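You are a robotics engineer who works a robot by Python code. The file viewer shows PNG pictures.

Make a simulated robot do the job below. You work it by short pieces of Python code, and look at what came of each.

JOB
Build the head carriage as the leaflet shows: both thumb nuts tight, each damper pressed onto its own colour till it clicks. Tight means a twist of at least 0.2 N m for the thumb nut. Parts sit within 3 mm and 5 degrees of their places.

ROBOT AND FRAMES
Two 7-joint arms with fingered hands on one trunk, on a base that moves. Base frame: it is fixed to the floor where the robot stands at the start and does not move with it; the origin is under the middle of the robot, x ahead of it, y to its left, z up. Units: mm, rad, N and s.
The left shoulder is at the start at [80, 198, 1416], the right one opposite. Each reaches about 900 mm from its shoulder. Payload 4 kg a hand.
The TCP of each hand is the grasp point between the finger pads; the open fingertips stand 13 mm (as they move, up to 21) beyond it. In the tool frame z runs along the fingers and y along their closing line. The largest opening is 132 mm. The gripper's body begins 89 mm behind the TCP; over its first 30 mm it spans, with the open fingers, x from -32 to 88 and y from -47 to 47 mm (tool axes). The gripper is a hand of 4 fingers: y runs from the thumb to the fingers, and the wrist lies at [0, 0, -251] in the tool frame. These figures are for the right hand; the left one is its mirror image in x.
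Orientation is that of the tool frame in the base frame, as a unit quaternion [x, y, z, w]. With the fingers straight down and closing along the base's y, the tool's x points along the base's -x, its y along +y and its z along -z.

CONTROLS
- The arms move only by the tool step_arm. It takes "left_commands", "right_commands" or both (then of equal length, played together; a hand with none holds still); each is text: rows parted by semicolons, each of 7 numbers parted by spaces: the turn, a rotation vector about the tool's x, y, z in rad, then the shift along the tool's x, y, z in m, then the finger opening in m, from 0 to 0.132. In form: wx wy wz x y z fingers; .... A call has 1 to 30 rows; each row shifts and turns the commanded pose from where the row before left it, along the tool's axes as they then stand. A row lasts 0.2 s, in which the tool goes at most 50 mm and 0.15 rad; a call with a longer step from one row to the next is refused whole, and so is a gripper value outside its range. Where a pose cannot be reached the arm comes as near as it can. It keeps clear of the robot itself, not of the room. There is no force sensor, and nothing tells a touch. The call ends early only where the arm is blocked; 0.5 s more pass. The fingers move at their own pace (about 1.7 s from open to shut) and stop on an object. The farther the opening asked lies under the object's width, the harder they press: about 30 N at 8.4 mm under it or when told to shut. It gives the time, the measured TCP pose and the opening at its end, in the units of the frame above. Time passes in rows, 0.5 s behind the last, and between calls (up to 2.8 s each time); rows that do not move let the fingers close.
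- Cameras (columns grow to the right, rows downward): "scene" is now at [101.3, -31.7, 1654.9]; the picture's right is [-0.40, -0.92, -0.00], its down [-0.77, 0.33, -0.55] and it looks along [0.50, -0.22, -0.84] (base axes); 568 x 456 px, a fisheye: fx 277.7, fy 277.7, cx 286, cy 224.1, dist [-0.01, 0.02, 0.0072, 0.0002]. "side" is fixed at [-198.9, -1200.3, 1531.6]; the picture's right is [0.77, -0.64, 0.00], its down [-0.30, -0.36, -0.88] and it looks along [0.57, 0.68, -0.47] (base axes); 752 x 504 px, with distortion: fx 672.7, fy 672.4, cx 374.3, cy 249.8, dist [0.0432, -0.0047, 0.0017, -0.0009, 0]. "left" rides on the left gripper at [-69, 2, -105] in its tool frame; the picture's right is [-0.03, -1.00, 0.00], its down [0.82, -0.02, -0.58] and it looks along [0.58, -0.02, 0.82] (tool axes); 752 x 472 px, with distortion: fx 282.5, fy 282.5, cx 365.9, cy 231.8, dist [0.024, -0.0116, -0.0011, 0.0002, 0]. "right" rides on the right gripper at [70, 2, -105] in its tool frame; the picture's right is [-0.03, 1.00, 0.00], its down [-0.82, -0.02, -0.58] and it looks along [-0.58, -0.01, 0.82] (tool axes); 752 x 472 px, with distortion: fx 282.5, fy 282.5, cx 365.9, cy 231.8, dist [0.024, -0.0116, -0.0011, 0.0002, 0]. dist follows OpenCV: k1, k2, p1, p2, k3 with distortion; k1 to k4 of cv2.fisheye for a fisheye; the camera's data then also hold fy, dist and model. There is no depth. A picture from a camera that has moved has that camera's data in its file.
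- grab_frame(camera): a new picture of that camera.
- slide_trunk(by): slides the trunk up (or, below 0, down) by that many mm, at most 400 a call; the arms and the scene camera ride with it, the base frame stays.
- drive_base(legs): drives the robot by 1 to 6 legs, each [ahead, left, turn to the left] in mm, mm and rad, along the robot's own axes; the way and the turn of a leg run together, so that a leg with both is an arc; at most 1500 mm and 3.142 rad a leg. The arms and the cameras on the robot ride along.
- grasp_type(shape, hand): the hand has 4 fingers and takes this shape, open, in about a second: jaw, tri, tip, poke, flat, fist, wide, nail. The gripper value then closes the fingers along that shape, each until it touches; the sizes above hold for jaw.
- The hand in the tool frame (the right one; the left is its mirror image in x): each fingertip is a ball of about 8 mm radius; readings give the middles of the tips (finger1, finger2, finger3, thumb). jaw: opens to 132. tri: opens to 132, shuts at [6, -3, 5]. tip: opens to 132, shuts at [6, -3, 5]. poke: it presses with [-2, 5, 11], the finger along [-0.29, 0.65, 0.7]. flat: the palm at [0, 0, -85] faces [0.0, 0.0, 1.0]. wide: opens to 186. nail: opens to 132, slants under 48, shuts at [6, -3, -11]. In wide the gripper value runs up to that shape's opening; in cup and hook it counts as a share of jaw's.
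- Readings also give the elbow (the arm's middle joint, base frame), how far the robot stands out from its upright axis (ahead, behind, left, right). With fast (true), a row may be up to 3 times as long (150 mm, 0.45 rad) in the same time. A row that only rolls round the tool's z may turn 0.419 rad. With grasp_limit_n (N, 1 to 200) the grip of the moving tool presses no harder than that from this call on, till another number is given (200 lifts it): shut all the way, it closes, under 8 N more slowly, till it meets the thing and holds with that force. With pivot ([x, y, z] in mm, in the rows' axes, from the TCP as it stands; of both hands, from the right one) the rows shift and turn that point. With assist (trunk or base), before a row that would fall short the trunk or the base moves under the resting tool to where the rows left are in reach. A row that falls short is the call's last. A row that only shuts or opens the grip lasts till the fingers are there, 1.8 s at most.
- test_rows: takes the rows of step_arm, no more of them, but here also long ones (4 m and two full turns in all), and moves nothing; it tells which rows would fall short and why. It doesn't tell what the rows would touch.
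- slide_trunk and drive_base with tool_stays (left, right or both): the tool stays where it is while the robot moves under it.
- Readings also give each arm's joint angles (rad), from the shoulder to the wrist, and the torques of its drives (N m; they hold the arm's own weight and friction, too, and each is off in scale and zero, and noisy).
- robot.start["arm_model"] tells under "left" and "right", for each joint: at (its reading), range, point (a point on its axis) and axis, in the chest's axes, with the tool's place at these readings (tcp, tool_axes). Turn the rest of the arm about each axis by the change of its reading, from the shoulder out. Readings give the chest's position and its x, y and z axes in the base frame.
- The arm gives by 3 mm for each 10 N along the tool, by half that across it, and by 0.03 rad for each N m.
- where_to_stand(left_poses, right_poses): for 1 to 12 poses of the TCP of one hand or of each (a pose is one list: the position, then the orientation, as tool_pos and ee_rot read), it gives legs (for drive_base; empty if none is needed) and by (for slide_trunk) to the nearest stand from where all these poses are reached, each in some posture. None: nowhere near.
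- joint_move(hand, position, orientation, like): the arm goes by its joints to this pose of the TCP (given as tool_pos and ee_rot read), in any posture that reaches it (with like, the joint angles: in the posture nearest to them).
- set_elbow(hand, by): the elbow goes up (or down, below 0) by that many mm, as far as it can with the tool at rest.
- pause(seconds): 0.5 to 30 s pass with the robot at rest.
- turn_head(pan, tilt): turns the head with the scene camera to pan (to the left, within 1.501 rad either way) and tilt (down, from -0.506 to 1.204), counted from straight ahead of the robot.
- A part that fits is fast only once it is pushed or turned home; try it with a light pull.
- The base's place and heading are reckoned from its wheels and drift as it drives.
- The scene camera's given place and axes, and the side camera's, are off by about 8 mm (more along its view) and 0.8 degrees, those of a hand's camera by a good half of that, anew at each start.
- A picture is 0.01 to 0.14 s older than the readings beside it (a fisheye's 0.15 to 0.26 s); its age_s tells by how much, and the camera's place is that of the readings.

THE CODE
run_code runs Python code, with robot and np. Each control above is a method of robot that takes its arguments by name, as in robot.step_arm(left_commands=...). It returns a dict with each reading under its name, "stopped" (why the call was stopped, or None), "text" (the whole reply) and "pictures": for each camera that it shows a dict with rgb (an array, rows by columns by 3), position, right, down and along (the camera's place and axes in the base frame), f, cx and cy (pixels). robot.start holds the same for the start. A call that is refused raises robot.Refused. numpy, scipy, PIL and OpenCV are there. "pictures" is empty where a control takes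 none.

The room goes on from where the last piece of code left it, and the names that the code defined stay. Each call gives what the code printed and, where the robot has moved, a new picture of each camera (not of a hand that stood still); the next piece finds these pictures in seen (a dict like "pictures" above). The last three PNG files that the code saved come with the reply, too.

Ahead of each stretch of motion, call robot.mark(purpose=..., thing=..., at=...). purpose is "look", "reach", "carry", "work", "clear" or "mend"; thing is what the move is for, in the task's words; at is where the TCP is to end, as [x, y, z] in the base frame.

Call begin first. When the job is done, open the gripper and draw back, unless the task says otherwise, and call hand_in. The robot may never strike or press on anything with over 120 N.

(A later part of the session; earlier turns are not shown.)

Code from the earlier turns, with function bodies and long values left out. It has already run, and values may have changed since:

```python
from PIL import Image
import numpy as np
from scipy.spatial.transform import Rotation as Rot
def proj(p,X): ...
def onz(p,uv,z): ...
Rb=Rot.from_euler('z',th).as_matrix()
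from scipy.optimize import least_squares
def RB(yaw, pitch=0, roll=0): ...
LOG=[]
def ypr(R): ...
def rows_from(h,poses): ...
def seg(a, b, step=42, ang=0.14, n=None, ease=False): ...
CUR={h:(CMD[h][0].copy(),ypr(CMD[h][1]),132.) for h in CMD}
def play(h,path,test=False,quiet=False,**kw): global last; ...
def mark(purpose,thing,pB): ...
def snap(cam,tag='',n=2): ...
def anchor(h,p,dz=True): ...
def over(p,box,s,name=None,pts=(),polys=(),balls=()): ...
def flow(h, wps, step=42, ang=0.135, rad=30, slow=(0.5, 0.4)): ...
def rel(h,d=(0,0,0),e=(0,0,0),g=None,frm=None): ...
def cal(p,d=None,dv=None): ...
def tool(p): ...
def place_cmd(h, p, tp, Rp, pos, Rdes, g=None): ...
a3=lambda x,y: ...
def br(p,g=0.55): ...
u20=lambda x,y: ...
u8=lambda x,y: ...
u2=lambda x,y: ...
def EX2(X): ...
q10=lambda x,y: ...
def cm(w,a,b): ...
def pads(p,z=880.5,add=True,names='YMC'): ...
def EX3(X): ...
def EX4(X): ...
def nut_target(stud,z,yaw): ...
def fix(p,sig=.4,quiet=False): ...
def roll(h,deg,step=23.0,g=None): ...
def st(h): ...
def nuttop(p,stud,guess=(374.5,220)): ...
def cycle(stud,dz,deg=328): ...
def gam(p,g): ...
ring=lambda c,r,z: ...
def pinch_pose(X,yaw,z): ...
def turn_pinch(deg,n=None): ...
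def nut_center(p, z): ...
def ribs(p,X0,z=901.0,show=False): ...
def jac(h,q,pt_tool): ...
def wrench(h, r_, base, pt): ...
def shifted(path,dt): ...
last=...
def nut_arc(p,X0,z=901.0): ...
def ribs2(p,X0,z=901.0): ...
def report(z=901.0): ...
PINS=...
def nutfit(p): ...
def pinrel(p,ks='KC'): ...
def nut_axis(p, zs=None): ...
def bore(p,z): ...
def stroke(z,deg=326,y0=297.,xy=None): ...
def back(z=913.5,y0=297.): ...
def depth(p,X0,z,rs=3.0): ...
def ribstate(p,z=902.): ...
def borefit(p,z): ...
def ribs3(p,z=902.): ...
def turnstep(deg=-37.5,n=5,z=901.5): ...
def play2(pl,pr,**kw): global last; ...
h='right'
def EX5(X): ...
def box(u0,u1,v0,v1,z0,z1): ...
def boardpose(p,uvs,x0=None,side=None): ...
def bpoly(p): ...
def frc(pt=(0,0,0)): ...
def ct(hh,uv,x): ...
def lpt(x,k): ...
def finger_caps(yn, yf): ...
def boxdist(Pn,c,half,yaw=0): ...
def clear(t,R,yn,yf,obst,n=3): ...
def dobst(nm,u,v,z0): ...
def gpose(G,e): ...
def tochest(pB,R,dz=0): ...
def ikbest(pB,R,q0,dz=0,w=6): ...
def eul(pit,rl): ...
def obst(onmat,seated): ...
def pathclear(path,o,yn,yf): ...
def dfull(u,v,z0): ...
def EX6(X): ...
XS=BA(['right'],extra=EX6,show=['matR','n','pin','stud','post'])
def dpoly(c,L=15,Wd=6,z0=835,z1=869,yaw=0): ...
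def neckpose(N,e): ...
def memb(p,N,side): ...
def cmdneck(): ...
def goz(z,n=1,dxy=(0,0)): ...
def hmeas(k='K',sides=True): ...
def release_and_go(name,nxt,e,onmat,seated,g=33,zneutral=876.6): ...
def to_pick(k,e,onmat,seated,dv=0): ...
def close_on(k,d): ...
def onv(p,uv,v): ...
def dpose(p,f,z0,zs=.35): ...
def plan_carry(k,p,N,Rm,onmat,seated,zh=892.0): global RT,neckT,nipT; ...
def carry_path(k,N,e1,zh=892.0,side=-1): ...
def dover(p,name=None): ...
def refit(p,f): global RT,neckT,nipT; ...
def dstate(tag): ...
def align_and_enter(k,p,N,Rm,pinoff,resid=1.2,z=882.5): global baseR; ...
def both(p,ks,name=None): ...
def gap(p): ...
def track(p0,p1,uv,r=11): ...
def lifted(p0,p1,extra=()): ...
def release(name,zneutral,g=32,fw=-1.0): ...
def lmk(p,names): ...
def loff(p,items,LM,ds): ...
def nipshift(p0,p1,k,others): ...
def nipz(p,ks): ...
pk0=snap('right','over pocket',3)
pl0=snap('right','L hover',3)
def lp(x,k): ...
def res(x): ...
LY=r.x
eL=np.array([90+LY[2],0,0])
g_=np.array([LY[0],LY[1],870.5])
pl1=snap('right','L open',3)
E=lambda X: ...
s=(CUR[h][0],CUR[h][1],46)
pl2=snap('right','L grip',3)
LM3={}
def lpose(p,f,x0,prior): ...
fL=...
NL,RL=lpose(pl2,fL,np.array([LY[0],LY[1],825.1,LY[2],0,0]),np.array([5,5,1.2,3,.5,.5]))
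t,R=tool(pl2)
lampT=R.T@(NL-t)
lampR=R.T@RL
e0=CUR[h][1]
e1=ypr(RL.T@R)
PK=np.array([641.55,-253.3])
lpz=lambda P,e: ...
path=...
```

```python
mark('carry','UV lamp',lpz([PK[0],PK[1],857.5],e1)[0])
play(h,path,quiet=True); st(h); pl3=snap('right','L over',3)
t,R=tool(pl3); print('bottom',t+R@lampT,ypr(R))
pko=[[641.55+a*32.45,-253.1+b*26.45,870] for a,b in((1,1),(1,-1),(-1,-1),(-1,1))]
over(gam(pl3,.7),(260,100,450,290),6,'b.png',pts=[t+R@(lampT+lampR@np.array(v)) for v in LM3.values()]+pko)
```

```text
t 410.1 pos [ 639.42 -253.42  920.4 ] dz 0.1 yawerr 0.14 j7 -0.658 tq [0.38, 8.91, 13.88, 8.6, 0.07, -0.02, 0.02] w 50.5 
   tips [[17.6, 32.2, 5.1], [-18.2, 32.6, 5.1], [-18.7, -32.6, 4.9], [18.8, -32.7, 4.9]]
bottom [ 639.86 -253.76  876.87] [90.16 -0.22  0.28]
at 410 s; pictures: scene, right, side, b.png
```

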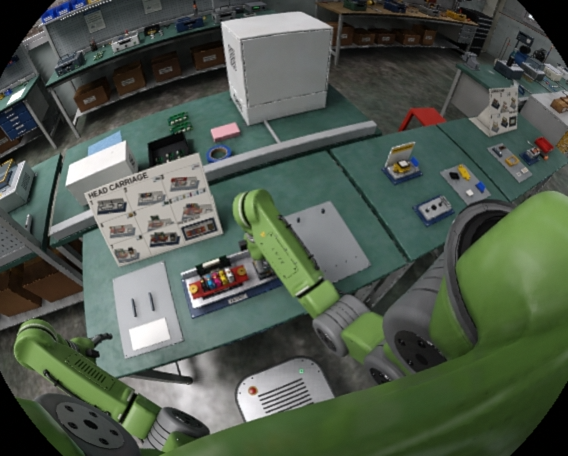

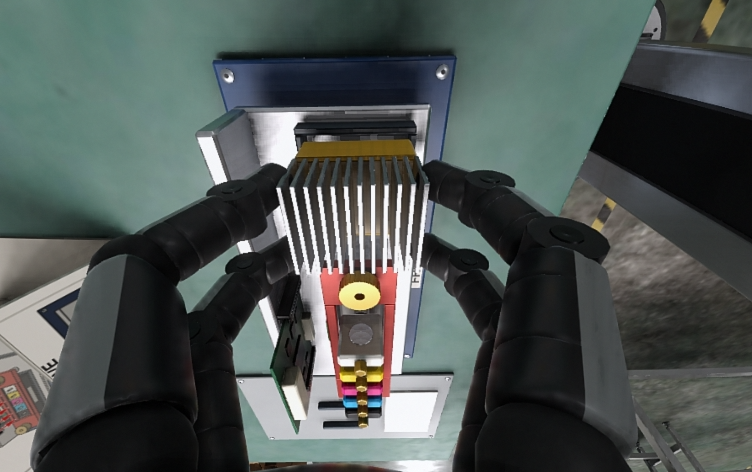

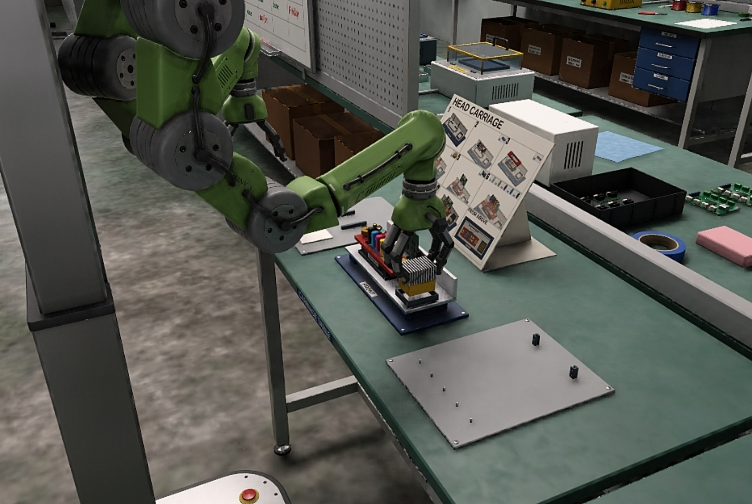

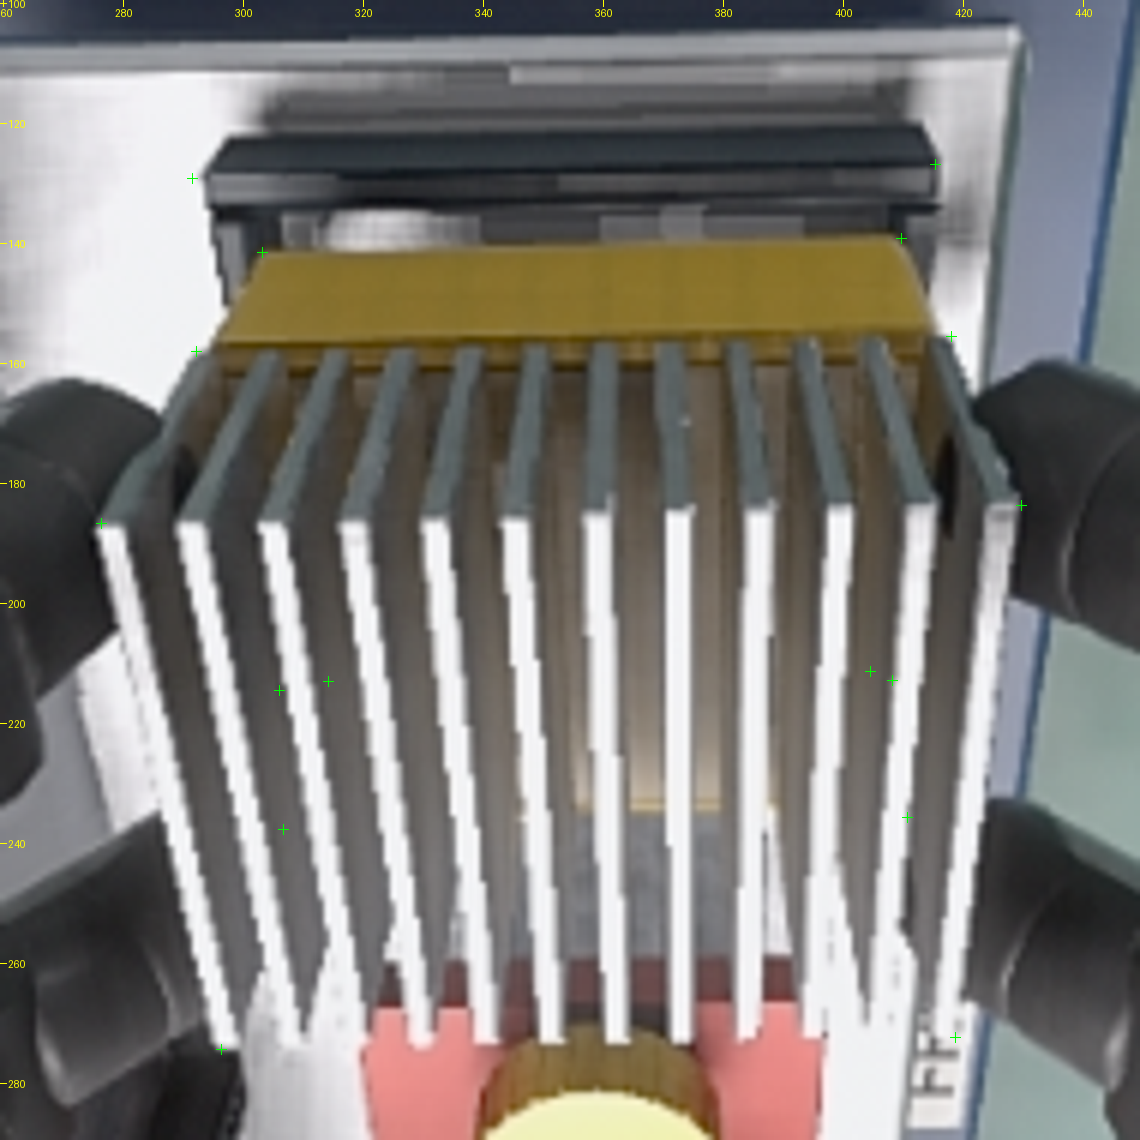

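```python
def pp(x,k): return Rot.from_euler('z',x[2],degrees=True).as_matrix()@np.array([k[0]*x[3]/2,k[1]*x[4]/2,x[5]-(0 if k[2]=='t' else x[6])])+[x[0],x[1],0]
o3={(1,-1,'t'):(293.5,128.8),(-1,-1,'t'):(415.7,127.2),(1,-1,'b'):(297.7,122.7),(-1,-1,'b'):(413,120.5)}
o0={(1,-1,'t'):(302.1,66.8),(-1,-1,'t'):(413.3,53.1),(1,1,'t'):(320.9,154.1),(-1,1,'t'):(414.4,145.1),(1,-1,'b'):(307.3,64.6),(-1,-1,'b'):(412.6,50.8)}
def res(x):
    r=[]
    for k,u in o3.items(): r+=list((proj(cal(pl3),pp(x,k))[0]-u)/.5)
    for k,u in o0.items(): r+=list((proj(cal(pk0),pp(x,k)+x[7:10])[0]-u)/(.5 if k[2]=='t' else 1))
    return np.r_[r,x[7:10]/.8,(x[5]-x[6]-857.3)/1.0,x[2]/.3]
r=least_squares(res,np.r_[641.5,-253.1,0,64.5,52.5,870,12,0,0,0]); PX=r.x; print(PX.round(2),np.sqrt(np.diag(np.linalg.inv(r.jac.T@r.jac))).round(2),r.fun.round(1))
fL3={(1,-1,'f'):(275.7,186.6),(-1,-1,'f'):(428.8,183.6),(1,1,'f'):(295.7,274.3),(1,-1,'m'):(292,158.2),(-1,-1,'m'):(417.3,155.4),(1,-1,'b'):(302.8,141.4),(-1,-1,'b'):(409.2,138.8)}
t,R=tool(pl3); x0=np.r_[t+R@lampT,Rot.from_matrix(R@lampR).as_euler('ZYX',degrees=True)]; print(x0)
NL3,RL3=lpose(pl3,fL3,x0,np.array([1,1,.5,.5,.4,.4]))
it3,LM_=lmk(pl3,['nutR','nipY','nipM','nipC','blueFR','blueBR'])
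```

```text
[ 641.02 -253.11   -0.11   64.63   52.55  869.26   12.15    0.46    0.24    0.52] [0.15 0.48 0.13 0.46 0.47 1.15 0.74 0.22 0.27 0.67] [-0.6  0.4  0.6 -0.4 -0.1 -0.1 -0.2  0.4  0.7  0.3 -0.1 -0.8  0.  -0.6 -0.1  0.6 -0.   0.1 -0.7  0.4  0.6  0.3  0.7 -0.2 -0.4]
[ 639.86 -253.76  876.87    0.14   -0.08    0.08]
lamp [ 640.13 -253.78  876.81    0.16   -0.05    0.1 ] [0.21 0.24 0.27 0.2  0.25 0.24] [-0.2  0.   0.1  0.   0.3 -0.1 -0.4 -0.2  0.2  0.  -0.   0.   0.   0.4]
at 410 s; pictures: b.png
```

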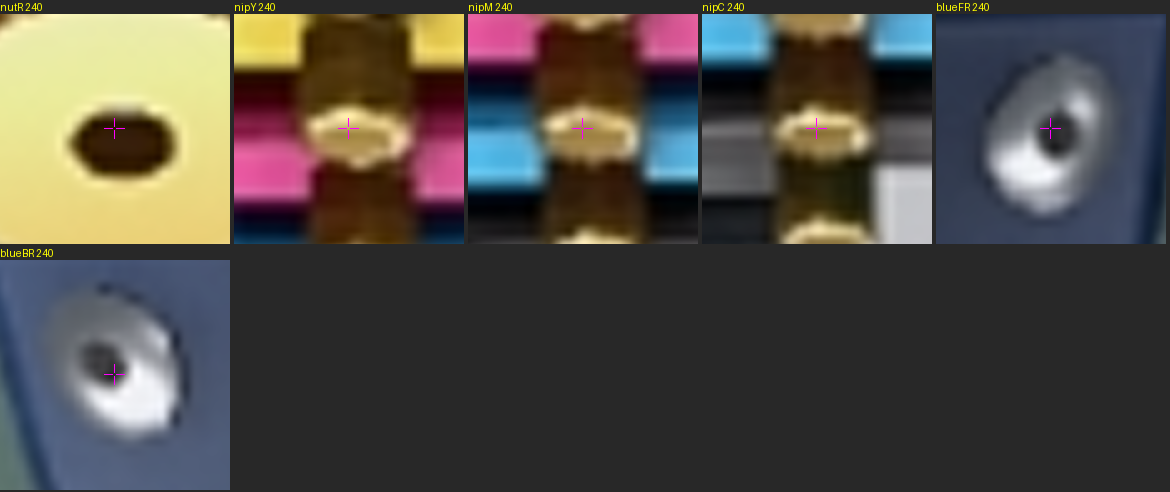

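```python
t,R=tool(pl3); lampT=R.T@(NL3-t); lampR=R.T@RL3; baseR=np.array(last['right_joint torques'])
def lstate(tag):
    p=snap('right',tag,3); t,R=tool(p); w,s_,_=wrench('right',last,baseR,tuple(lampT)); F=Rb.T@np.array(last['chest axes']).T@w[:3]
    sh=[track(pl3,p,np.array(u),r=7)[0] for u in [(279,187),(426,184),(345,150)]]
    print(tag,'bottom',(t+R@lampT).round(1),'cmd',(CUR[h][0]+RB(*CUR[h][1])@lampT).round(1),'ypr',ypr(R).round(2),'F',F.round(1),'px',[None if s is None else np.round(s,1).tolist() for s in sh]); return p
a=place_cmd(h,pl3,NL3,RL3,[PX[0],PX[1],872.5],np.eye(3)); b=rel(h,(0,0,-7),frm=a); print(a)
play(h,[a]+seg(a,b,n=3),quiet=True); pl4=lstate('L in')
over(gam(pl4,.7),(260,100,450,290),6,'b.png')
```

```text
(array([ 642.44, -252.18,  915.95]), array([89.86, -0.36,  0.1 ]), 46)
L in bottom [ 641.3 -253.6  865.7] cmd [ 642.7 -252.7  864.6] ypr [90.14 -0.26  0.34] F [-0.1 -0.3 -0.5] px [[279.0, 186.8000030517578], [426.1000061035156, 184.0], [338.1000061035156, 154.60000610351562]]
at 411 s; pictures: scene, right, side, b.png
```

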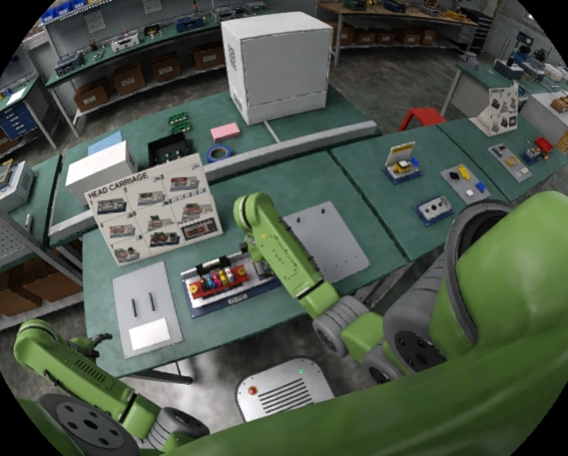

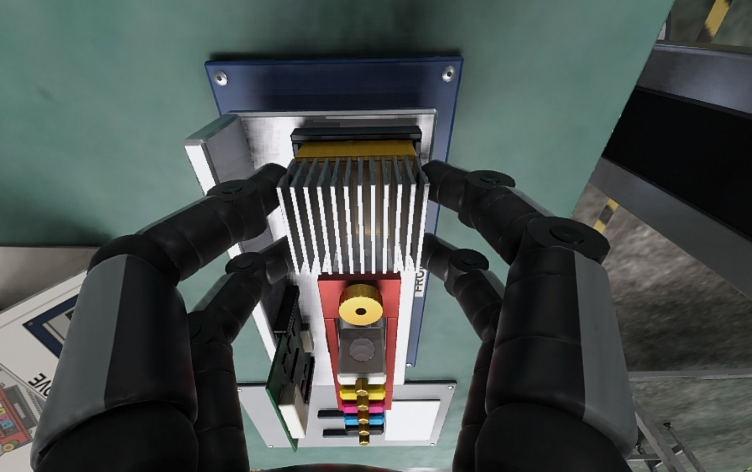

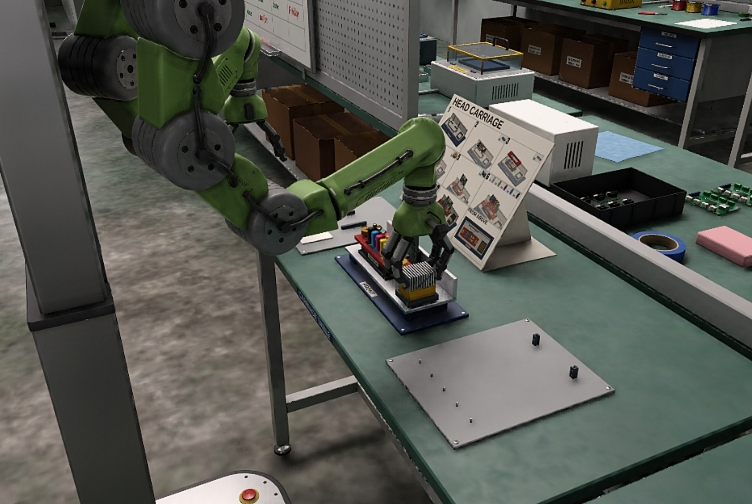

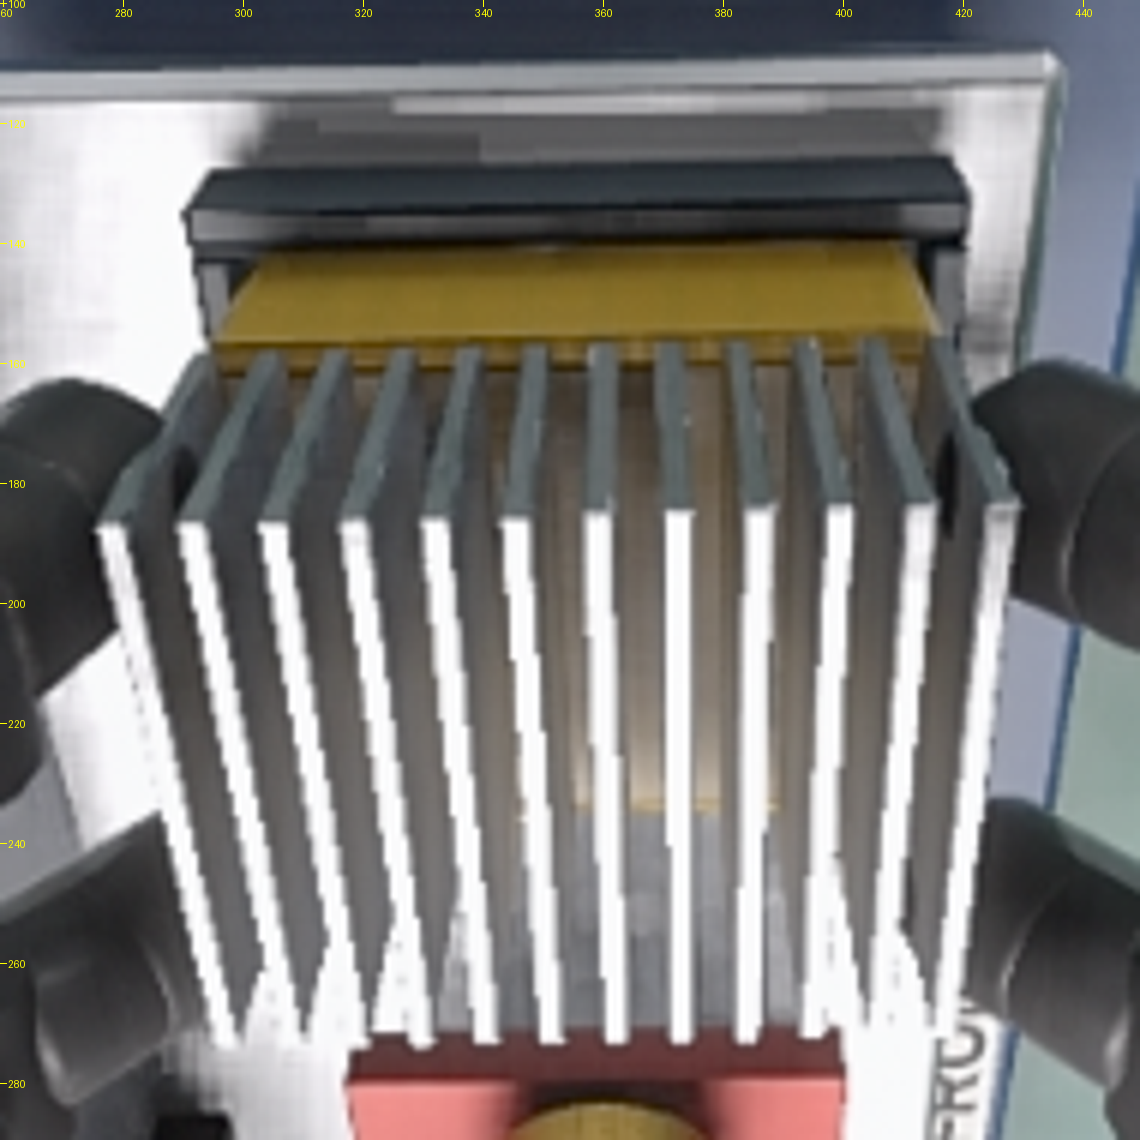

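```python
play(h,seg(CUR[h],rel(h,(0,0,-12)),n=3,ease=True),quiet=True); pl5=lstate('L down')
over(gam(pl5,.7),(260,100,450,290),6,'b.png')
```

```text
L down bottom [ 641.6 -253.6  856. ] cmd [ 642.7 -252.7  852.6] ypr [89.99 -0.11  0.19] F [ 3.6  1.1 -9.6] px [[279.1000061035156, 187.5], [426.5, 184.8000030517578], [350.1000061035156, 155.0]]
at 412 s; pictures: scene, right, side, b.png
```

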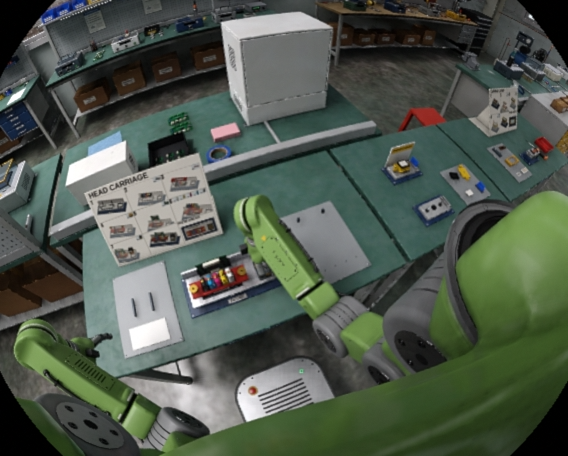

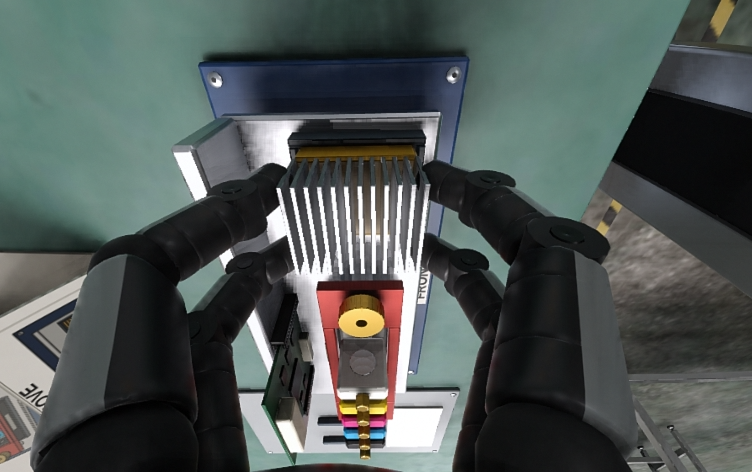

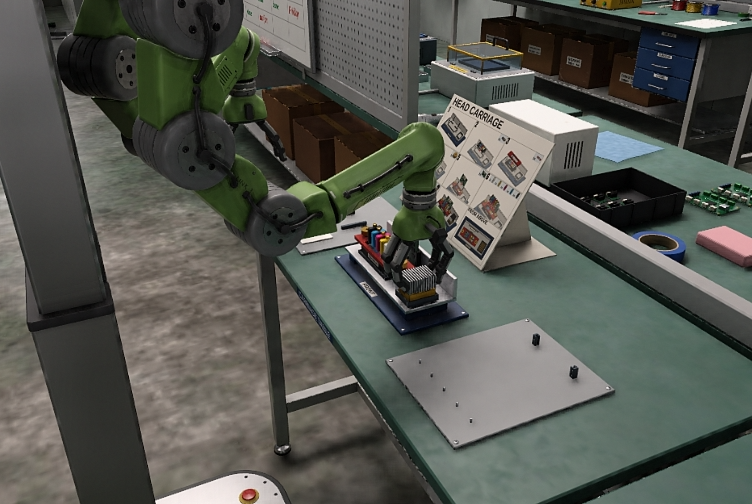

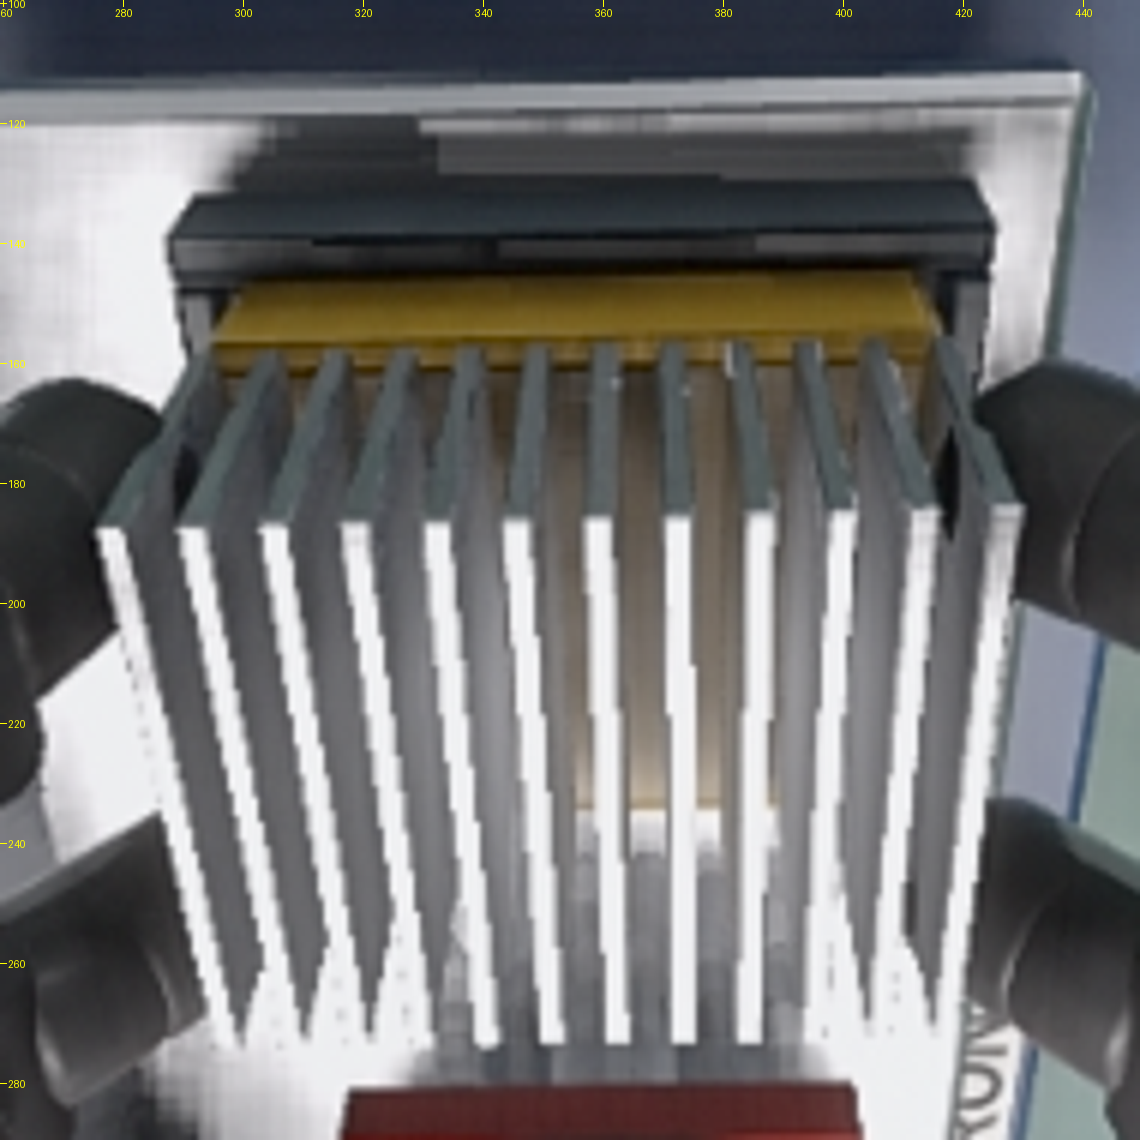

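```python
a=rel(h,(-.6,0,2.5)); b=(a[0],a[1],67); c_=rel(h,(0,0,40),frm=b)
mark('clear','UV lamp',c_[0])
play(h,[a,b,b,b],quiet=True); T=np.array(last['right_fingertips']); print(T.tolist(),last['right_gripper_width'])
if np.abs(T[:,1]).min()>38:
    play(h,seg(b,c_,n=2),quiet=True); st(h); pl6=snap('right','L released',3)
    over(gam(pl6,.7),(270,90,450,260),6,'b.png',pts=[np.array(v)+[641.3,-253.3,857.1] for v in LM3.values()])
```

```text
[[18.1, 40.6, 5.4], [-18.1, 40.9, 4.8], [-17.8, -41.9, 5.4], [17.1, -41.5, 5.2]] 66.0
t 415.1 pos [ 640.25 -253.82  939.2 ] dz -0.3 yawerr 0.14 j7 -0.709 tq [0.27, 8.86, 12.54, 7.39, -0.05, 0.04, 0.0] w 66.5 
   tips [[18.1, 40.6, 5.4], [-18.1, 40.9, 4.8], [-17.8, -41.9, 5.4], [17.1, -41.5, 5.2]]
at 415 s; pictures: scene, right, side, b.png
```

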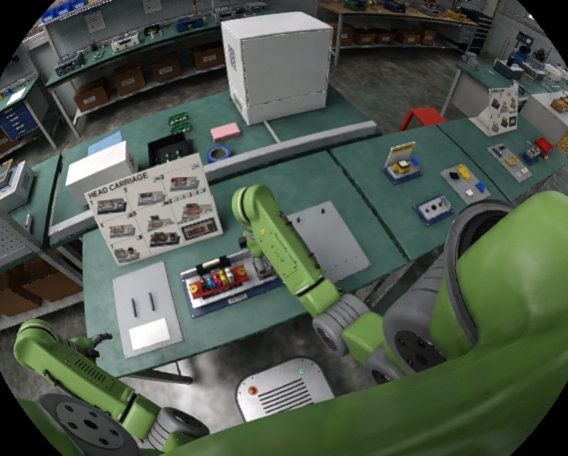

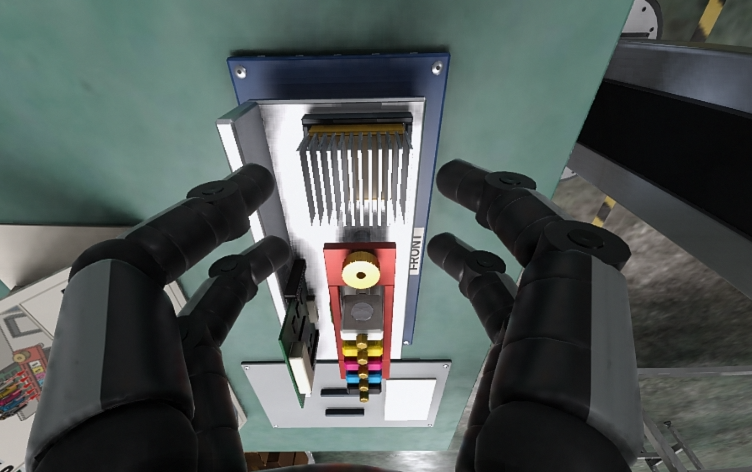

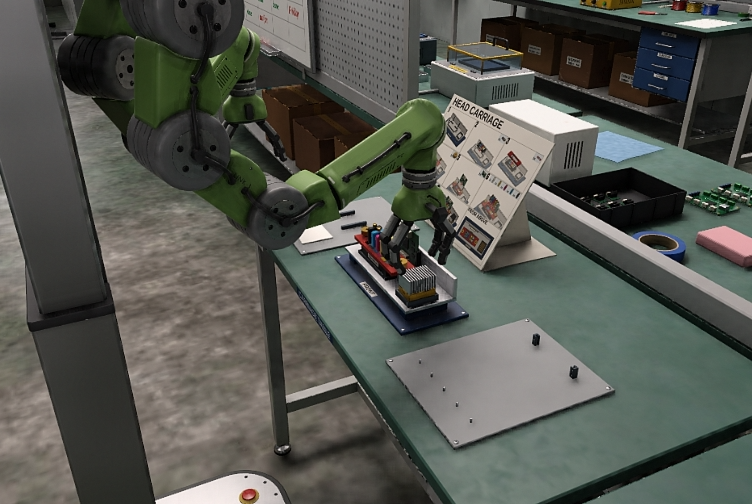

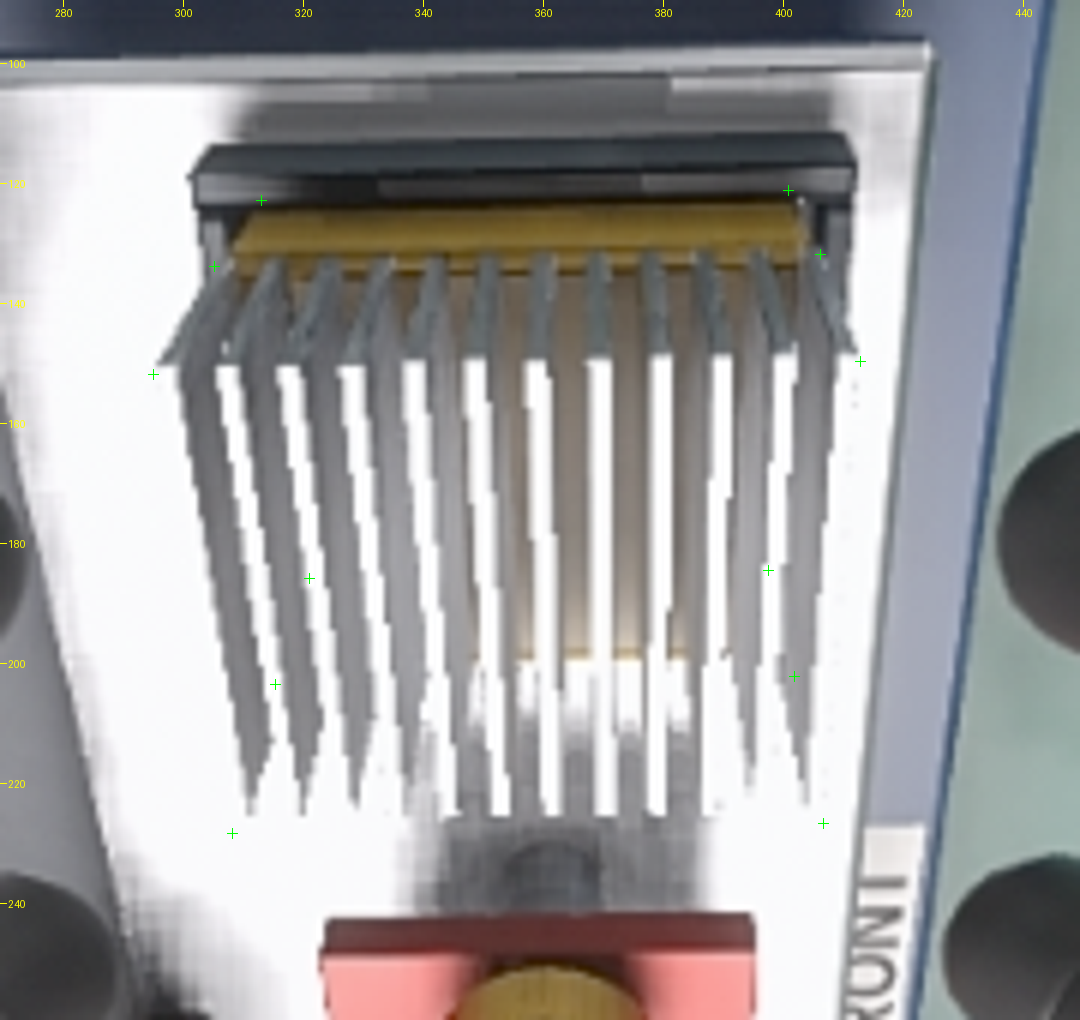

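```python
print({k:np.round(v,1).tolist() for k,v in XS.items()})
nip=[[641.55,PINS[k][1],930] for k in 'KCMYW']
over(gam(pl6,.6),(265,240,405,420),6,'a.png',pts=nip+[[641.5,-185.9,901],[641.5,-29.6,901]])
print([(p['id'],p['cam'],p.get('tag')) for p in LOG[150:190]])
```

```text
{'matLBR': [813.5, 70.2, 825.8], 'matLBL': [813.2, 273.6, 825.8], 'matLFL': [529.8, 273.4, 825.7], 'holeL': [665.6, 246.2, 838.3], 'nutR': [735.8, 130.1, 839.2], 'clFL': [640.9, 258.9, 831.9], 'padW_b': [588.0, 126.8, 851.8], 'padK_b': [582.6, 226.6, 852.2], 'padK_f': [548.9, 226.4, 850.5], 'faBL': [855.2, -35.4, 841.1], 'faTL': [882.5, -36.9, 887.9], 'faNut': [865.7, -53.7, 860.6], 'c8L': [871.2, 97.8, 856.9], 'blueBL': [718.8, 8.6, 827.9], 'studL': [641.5, -29.4, 896.7], 'studR': [641.5, -185.9, 896.7], 'frFL': [614.4, -41.1, 863.2], 'frFR': [614.0, -174.3, 863.2], 'frFLi': [618.2, -46.4, 856.9], 'frFRi': [617.3, -170.3, 857.0], 'pkFRi': [612.7, -276.2, 858.0], 'lblL': [584.9, -112.7, 827.9], 'lblR': [584.6, -173.0, 826.7], 'blueFL': [589.7, 9.0, 828.0], 'blueFR': [589.1, -299.7, 828.0], 'blueBR': [718.4, -298.9, 827.8], 'matRFL': [529.2, -370.4, 825.8], 'matRBL': [813.5, -370.4, 825.8], 'nutL': [736.7, 223.3, 840.0], 'holeR': [660.6, 90.4, 838.6], 'matLFR': [529.8, 70.0, 825.8], 'frBR': [669.1, -174.2, 863.2], 'clFR': [635.2, 79.0, 833.0], 'clBR': [685.2, 77.2, 844.5], 'clBL': [691.0, 256.8, 844.5], 'postR_ft': [691.1, -162.2, 896.5], 'postR_bt': [699.9, -162.2, 896.9], 'postR_fi': [691.3, -153.4, 856.9], 'postR_fo': [691.5, -162.2, 857.0], 'padY': [641.0, -127.4, 878.2], 'padM': [641.0, -107.2, 878.2], 'padC': [640.9, -86.9, 878.2], 'pkFL': [609.2, -227.9, 869.9], 'pkBL': [673.8, -227.8, 869.9], 'pinK': [641.5, -67.7, 887.1], 'pinC': [641.6, -87.7, 887.1], 'pinM': [641.6, -107.7, 887.1], 'pinY':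 [641.5, -127.7, 887.1], 'pinW': [641.6, -147.8, 887.1], 'matRFR': [528.9, -584.7, 825.8], 'nM': [570.8, -557.6, 876.4], 'nC': [570.9, -517.8, 876.3], 'nW': [570.8, -477.7, 876.2], 'nK': [570.8, -437.8, 876.1], 'nY': [571.0, -397.2, 876.0], 'bTL': [778.5, -437.6, 900.1], 'bTR': [778.5, -537.4, 900.2], 'matRBR': [814.0, -585.2, 825.7]}
[(150, 'right', 'K press'), (151, 'right', 'K press'), (152, 'right', 'K pull'), (153, 'side', 'K pull'), (154, 'left', 'K pull'), (155, 'right', 'K pull2'), (156, 'side', 'K pull2'), (157, 'left', 'K pull2'), (158, 'left', 'h'), (159, 'side', 'h'), (160, 'right', 'K'), (161, 'left', 'h'), (162, 'side', 'h'), (163, 'right', 'K'), (164, 'left', 'h'), (165, 'side', 'h'), (166, 'right', 'K'), (167, 'left', 'h'), (168, 'side', 'h'), (169, 'right', 'K'), (170, 'left', 'h'), (171, 'side', 'h'), (172, 'right', 'K'), (173, 'left', 'h'), (174, 'side', 'h'), (175, 'right', 'K'), (176, 'left', 'h'), (177, 'side', 'h'), (178, 'right', 'K'), (179, 'left', 'h'), (180, 'side', 'h'), (181, 'right', 'K pull'), (182, 'left', 'h'), (183, 'side', 'h'), (184, 'right', 'K pull'), (185, 'left', 'h'), (186, 'side', 'h'), (187, 'right', 'released black damper'), (188, 'left', 'h'), (189, 'side', 'h')]
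at 415 s; pictures: a.png
```

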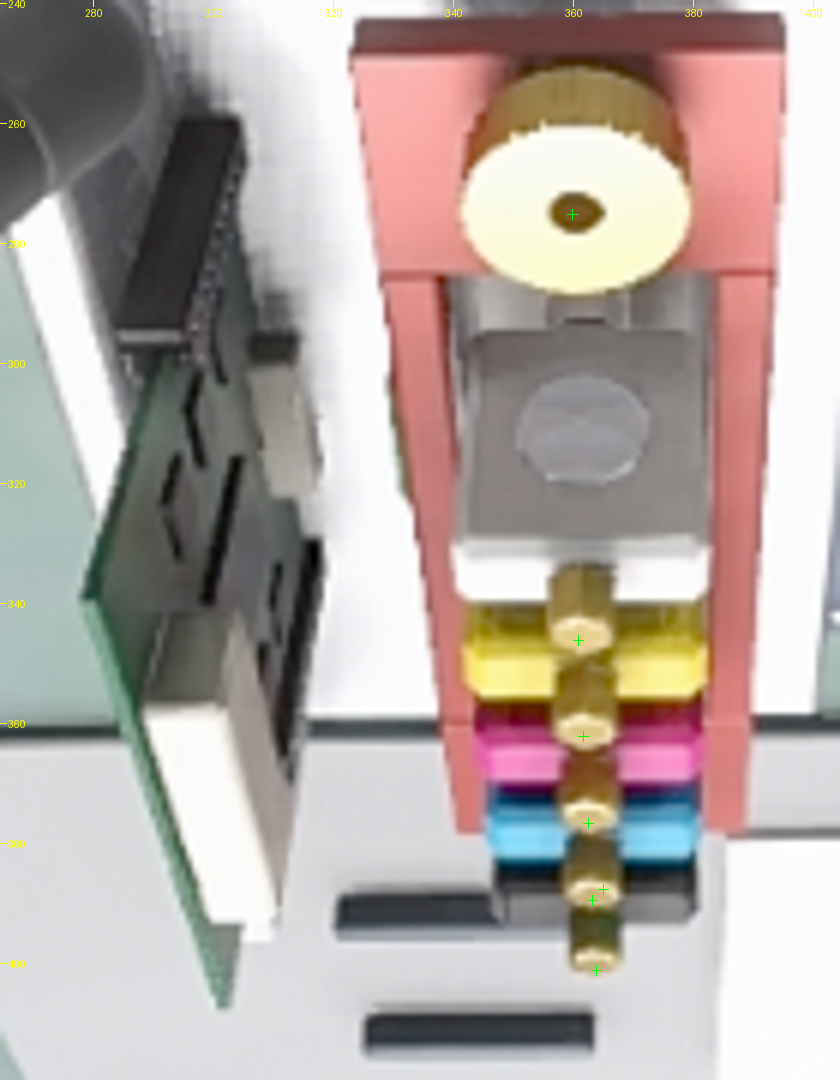

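```python
c=cal(pl6)
for uv,v in [((279.8,339.2),-157.7),((301.5,407.2),-57.7)]:
    print(onz(c,uv,932).round(1), onv(c,uv,v).round(1))
e2=np.array([90.,0,0]); c0=CUR[h]
pathE=flow(h,[(c0[0]+[-12,-12,45],e2,132),(np.array([500.,-370,1020]),e2,132)],rad=30,step=44)
for q in pathE: print(q[0].round(0))
play(h,pathE,test=True)
```

```text
[ 693.7 -159.9  932. ] [ 694.5 -157.7  930.5]
[694.5 -62.5 932. ] [695.6 -57.7 930. ]
[ 637. -257.  957.]
[ 620. -272.  985.]
[ 592. -295.  995.]
[ 563. -319. 1003.]
[ 534. -342. 1011.]
[ 511. -361. 1017.]
[ 500. -370. 1020.]
right hand would fall short: row 7 (row 7: the arm would meet the robot's body; short by 5.0 mm and 0.0 rad; no clear posture reaches the last pose from here; it does with the base -71.0 mm ahead and 71.0 to the left; it does with the tool turned by [-0.227, -0.14, 0.0] rad about the base axes; with assist the robot looks for a place from which the rows are in reach)
right fingertips at the last pose, as now bent (base frame): [[342.0, -495.0, 1016.0], [352.0, -460.0, 1016.0], [432.0, -481.0, 1016.0], [422.0, -516.0, 1016.0]]
at 415 s; pictures: scene, side
```

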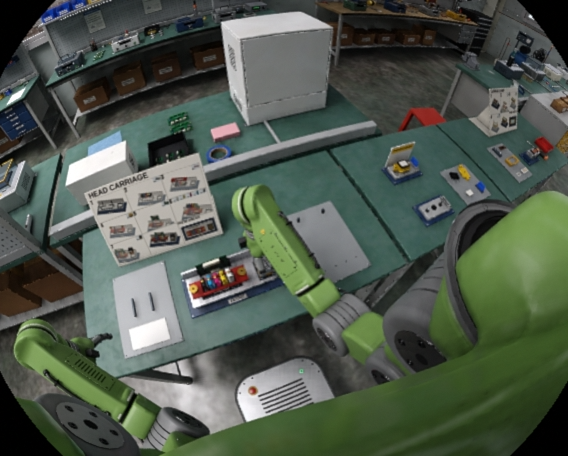

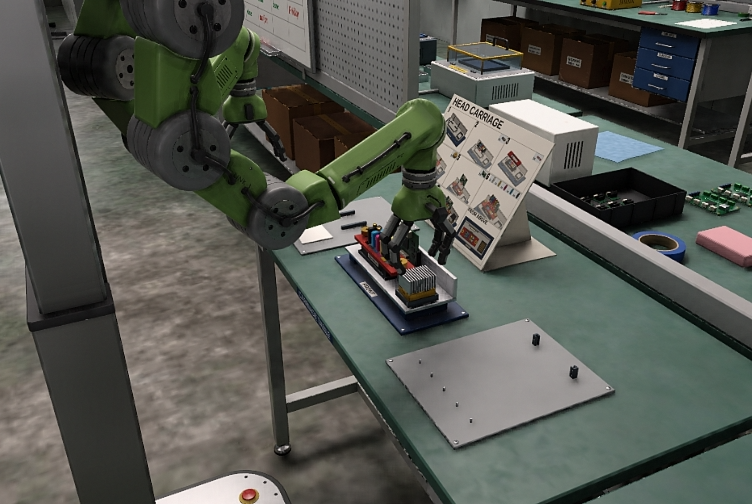

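```python
pathE=flow(h,[(c0[0]+[-8,-15,40],e2,132),(np.array([565.,-440,1000]),e2,132)],rad=30,step=44)
txt=rows_from(h,[(p,RB(*e),g) for p,e,g in pathE]); tt=robot.test_rows(right_commands=txt)['text']; print(tt)
if tt.startswith('every row'):
    mark('clear','head carriage',pathE[-1][0])
    play(h,pathE,quiet=True); st(h)
    pe=snap('right','end',3); ps=snap('side','end',3); pc=snap('scene','end',3); ple=snap('left','end',3)
    Image.fromarray(gam(ps,.8)['rgb'][205:345,320:490]).resize((1190,980),Image.BICUBIC).save('a.png')
    Image.fromarray(gam(pc,.8)['rgb'][225:330,170:300]).resize((1170,945),Image.BICUBIC).save('b.png')
    Image.fromarray(ple['rgb']).save('c.png')
```

```text
every row is in reach
right fingertips at the last pose, as now bent (base frame): [[387.0, -579.0, 996.0], [397.0, -544.0, 996.0], [477.0, -565.0, 996.0], [467.0, -600.0, 996.0]]
t 417.0 pos [ 565.6  -441.74 1000.5 ] dz 0.5 yawerr 0.09 j7 -1.428 tq [-0.15, 5.1, 12.72, 7.0, -0.03, -0.1, 0.09] w 131.3 
   tips [[17.8, 74.0, 4.8], [-17.9, 74.1, 5.6], [-18.2, -73.7, 6.2], [17.6, -73.8, 5.1]]
at 417 s; pictures: scene, right, side, a.png, b.png, c.png
```

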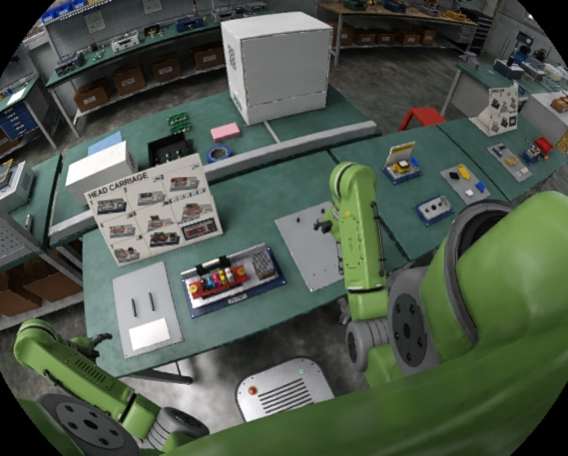

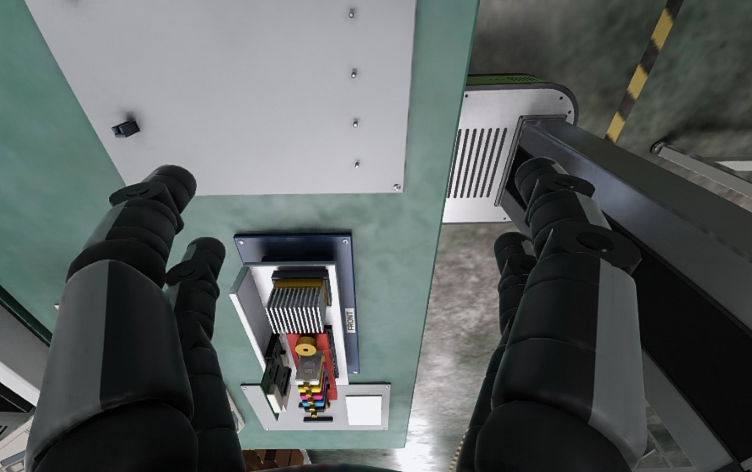

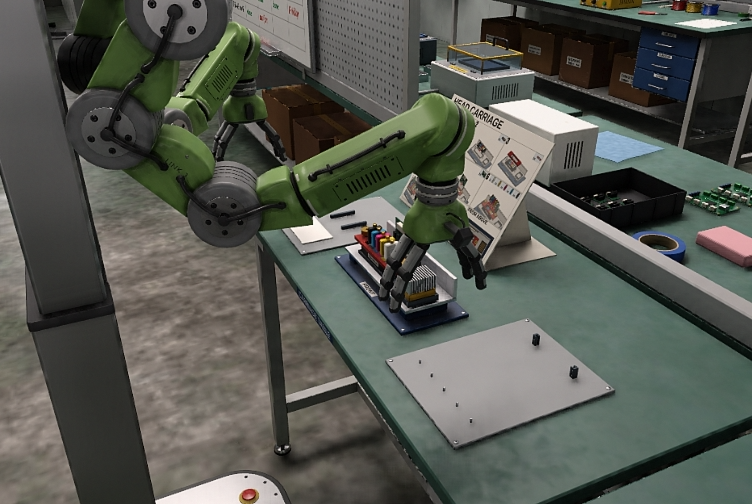

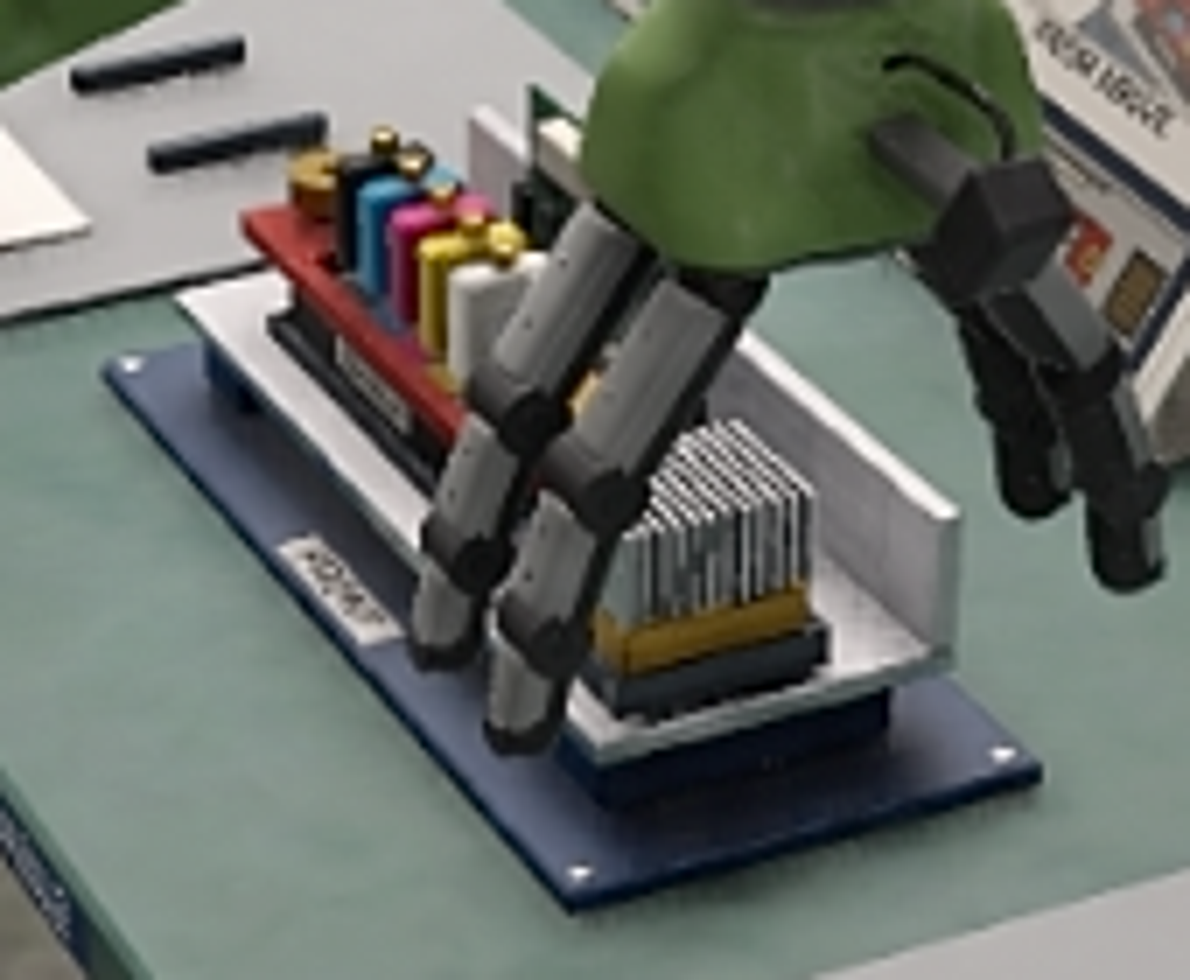

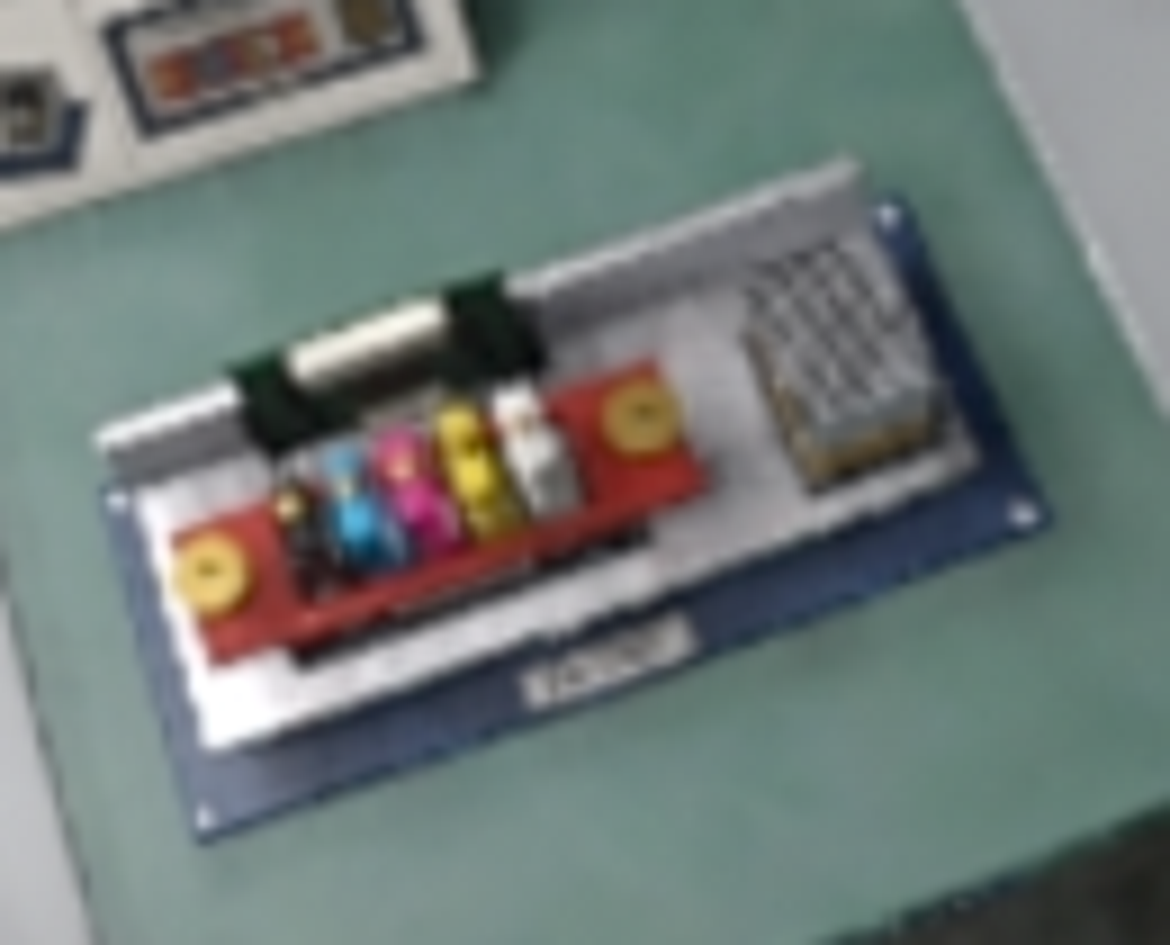

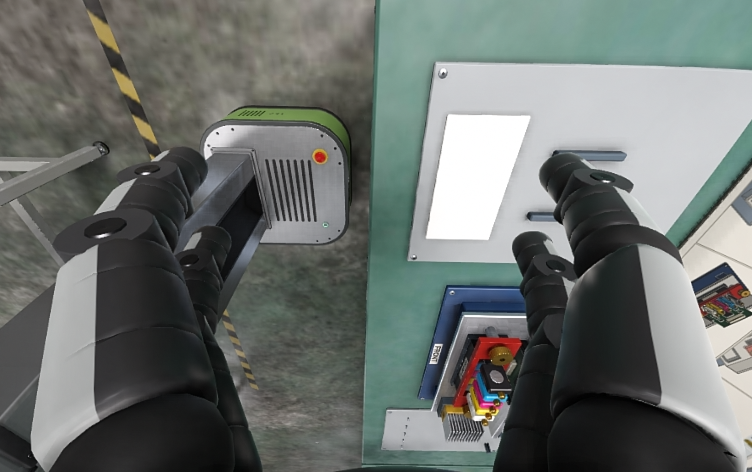

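Request:
hand_in()

```text
Handed in.
```

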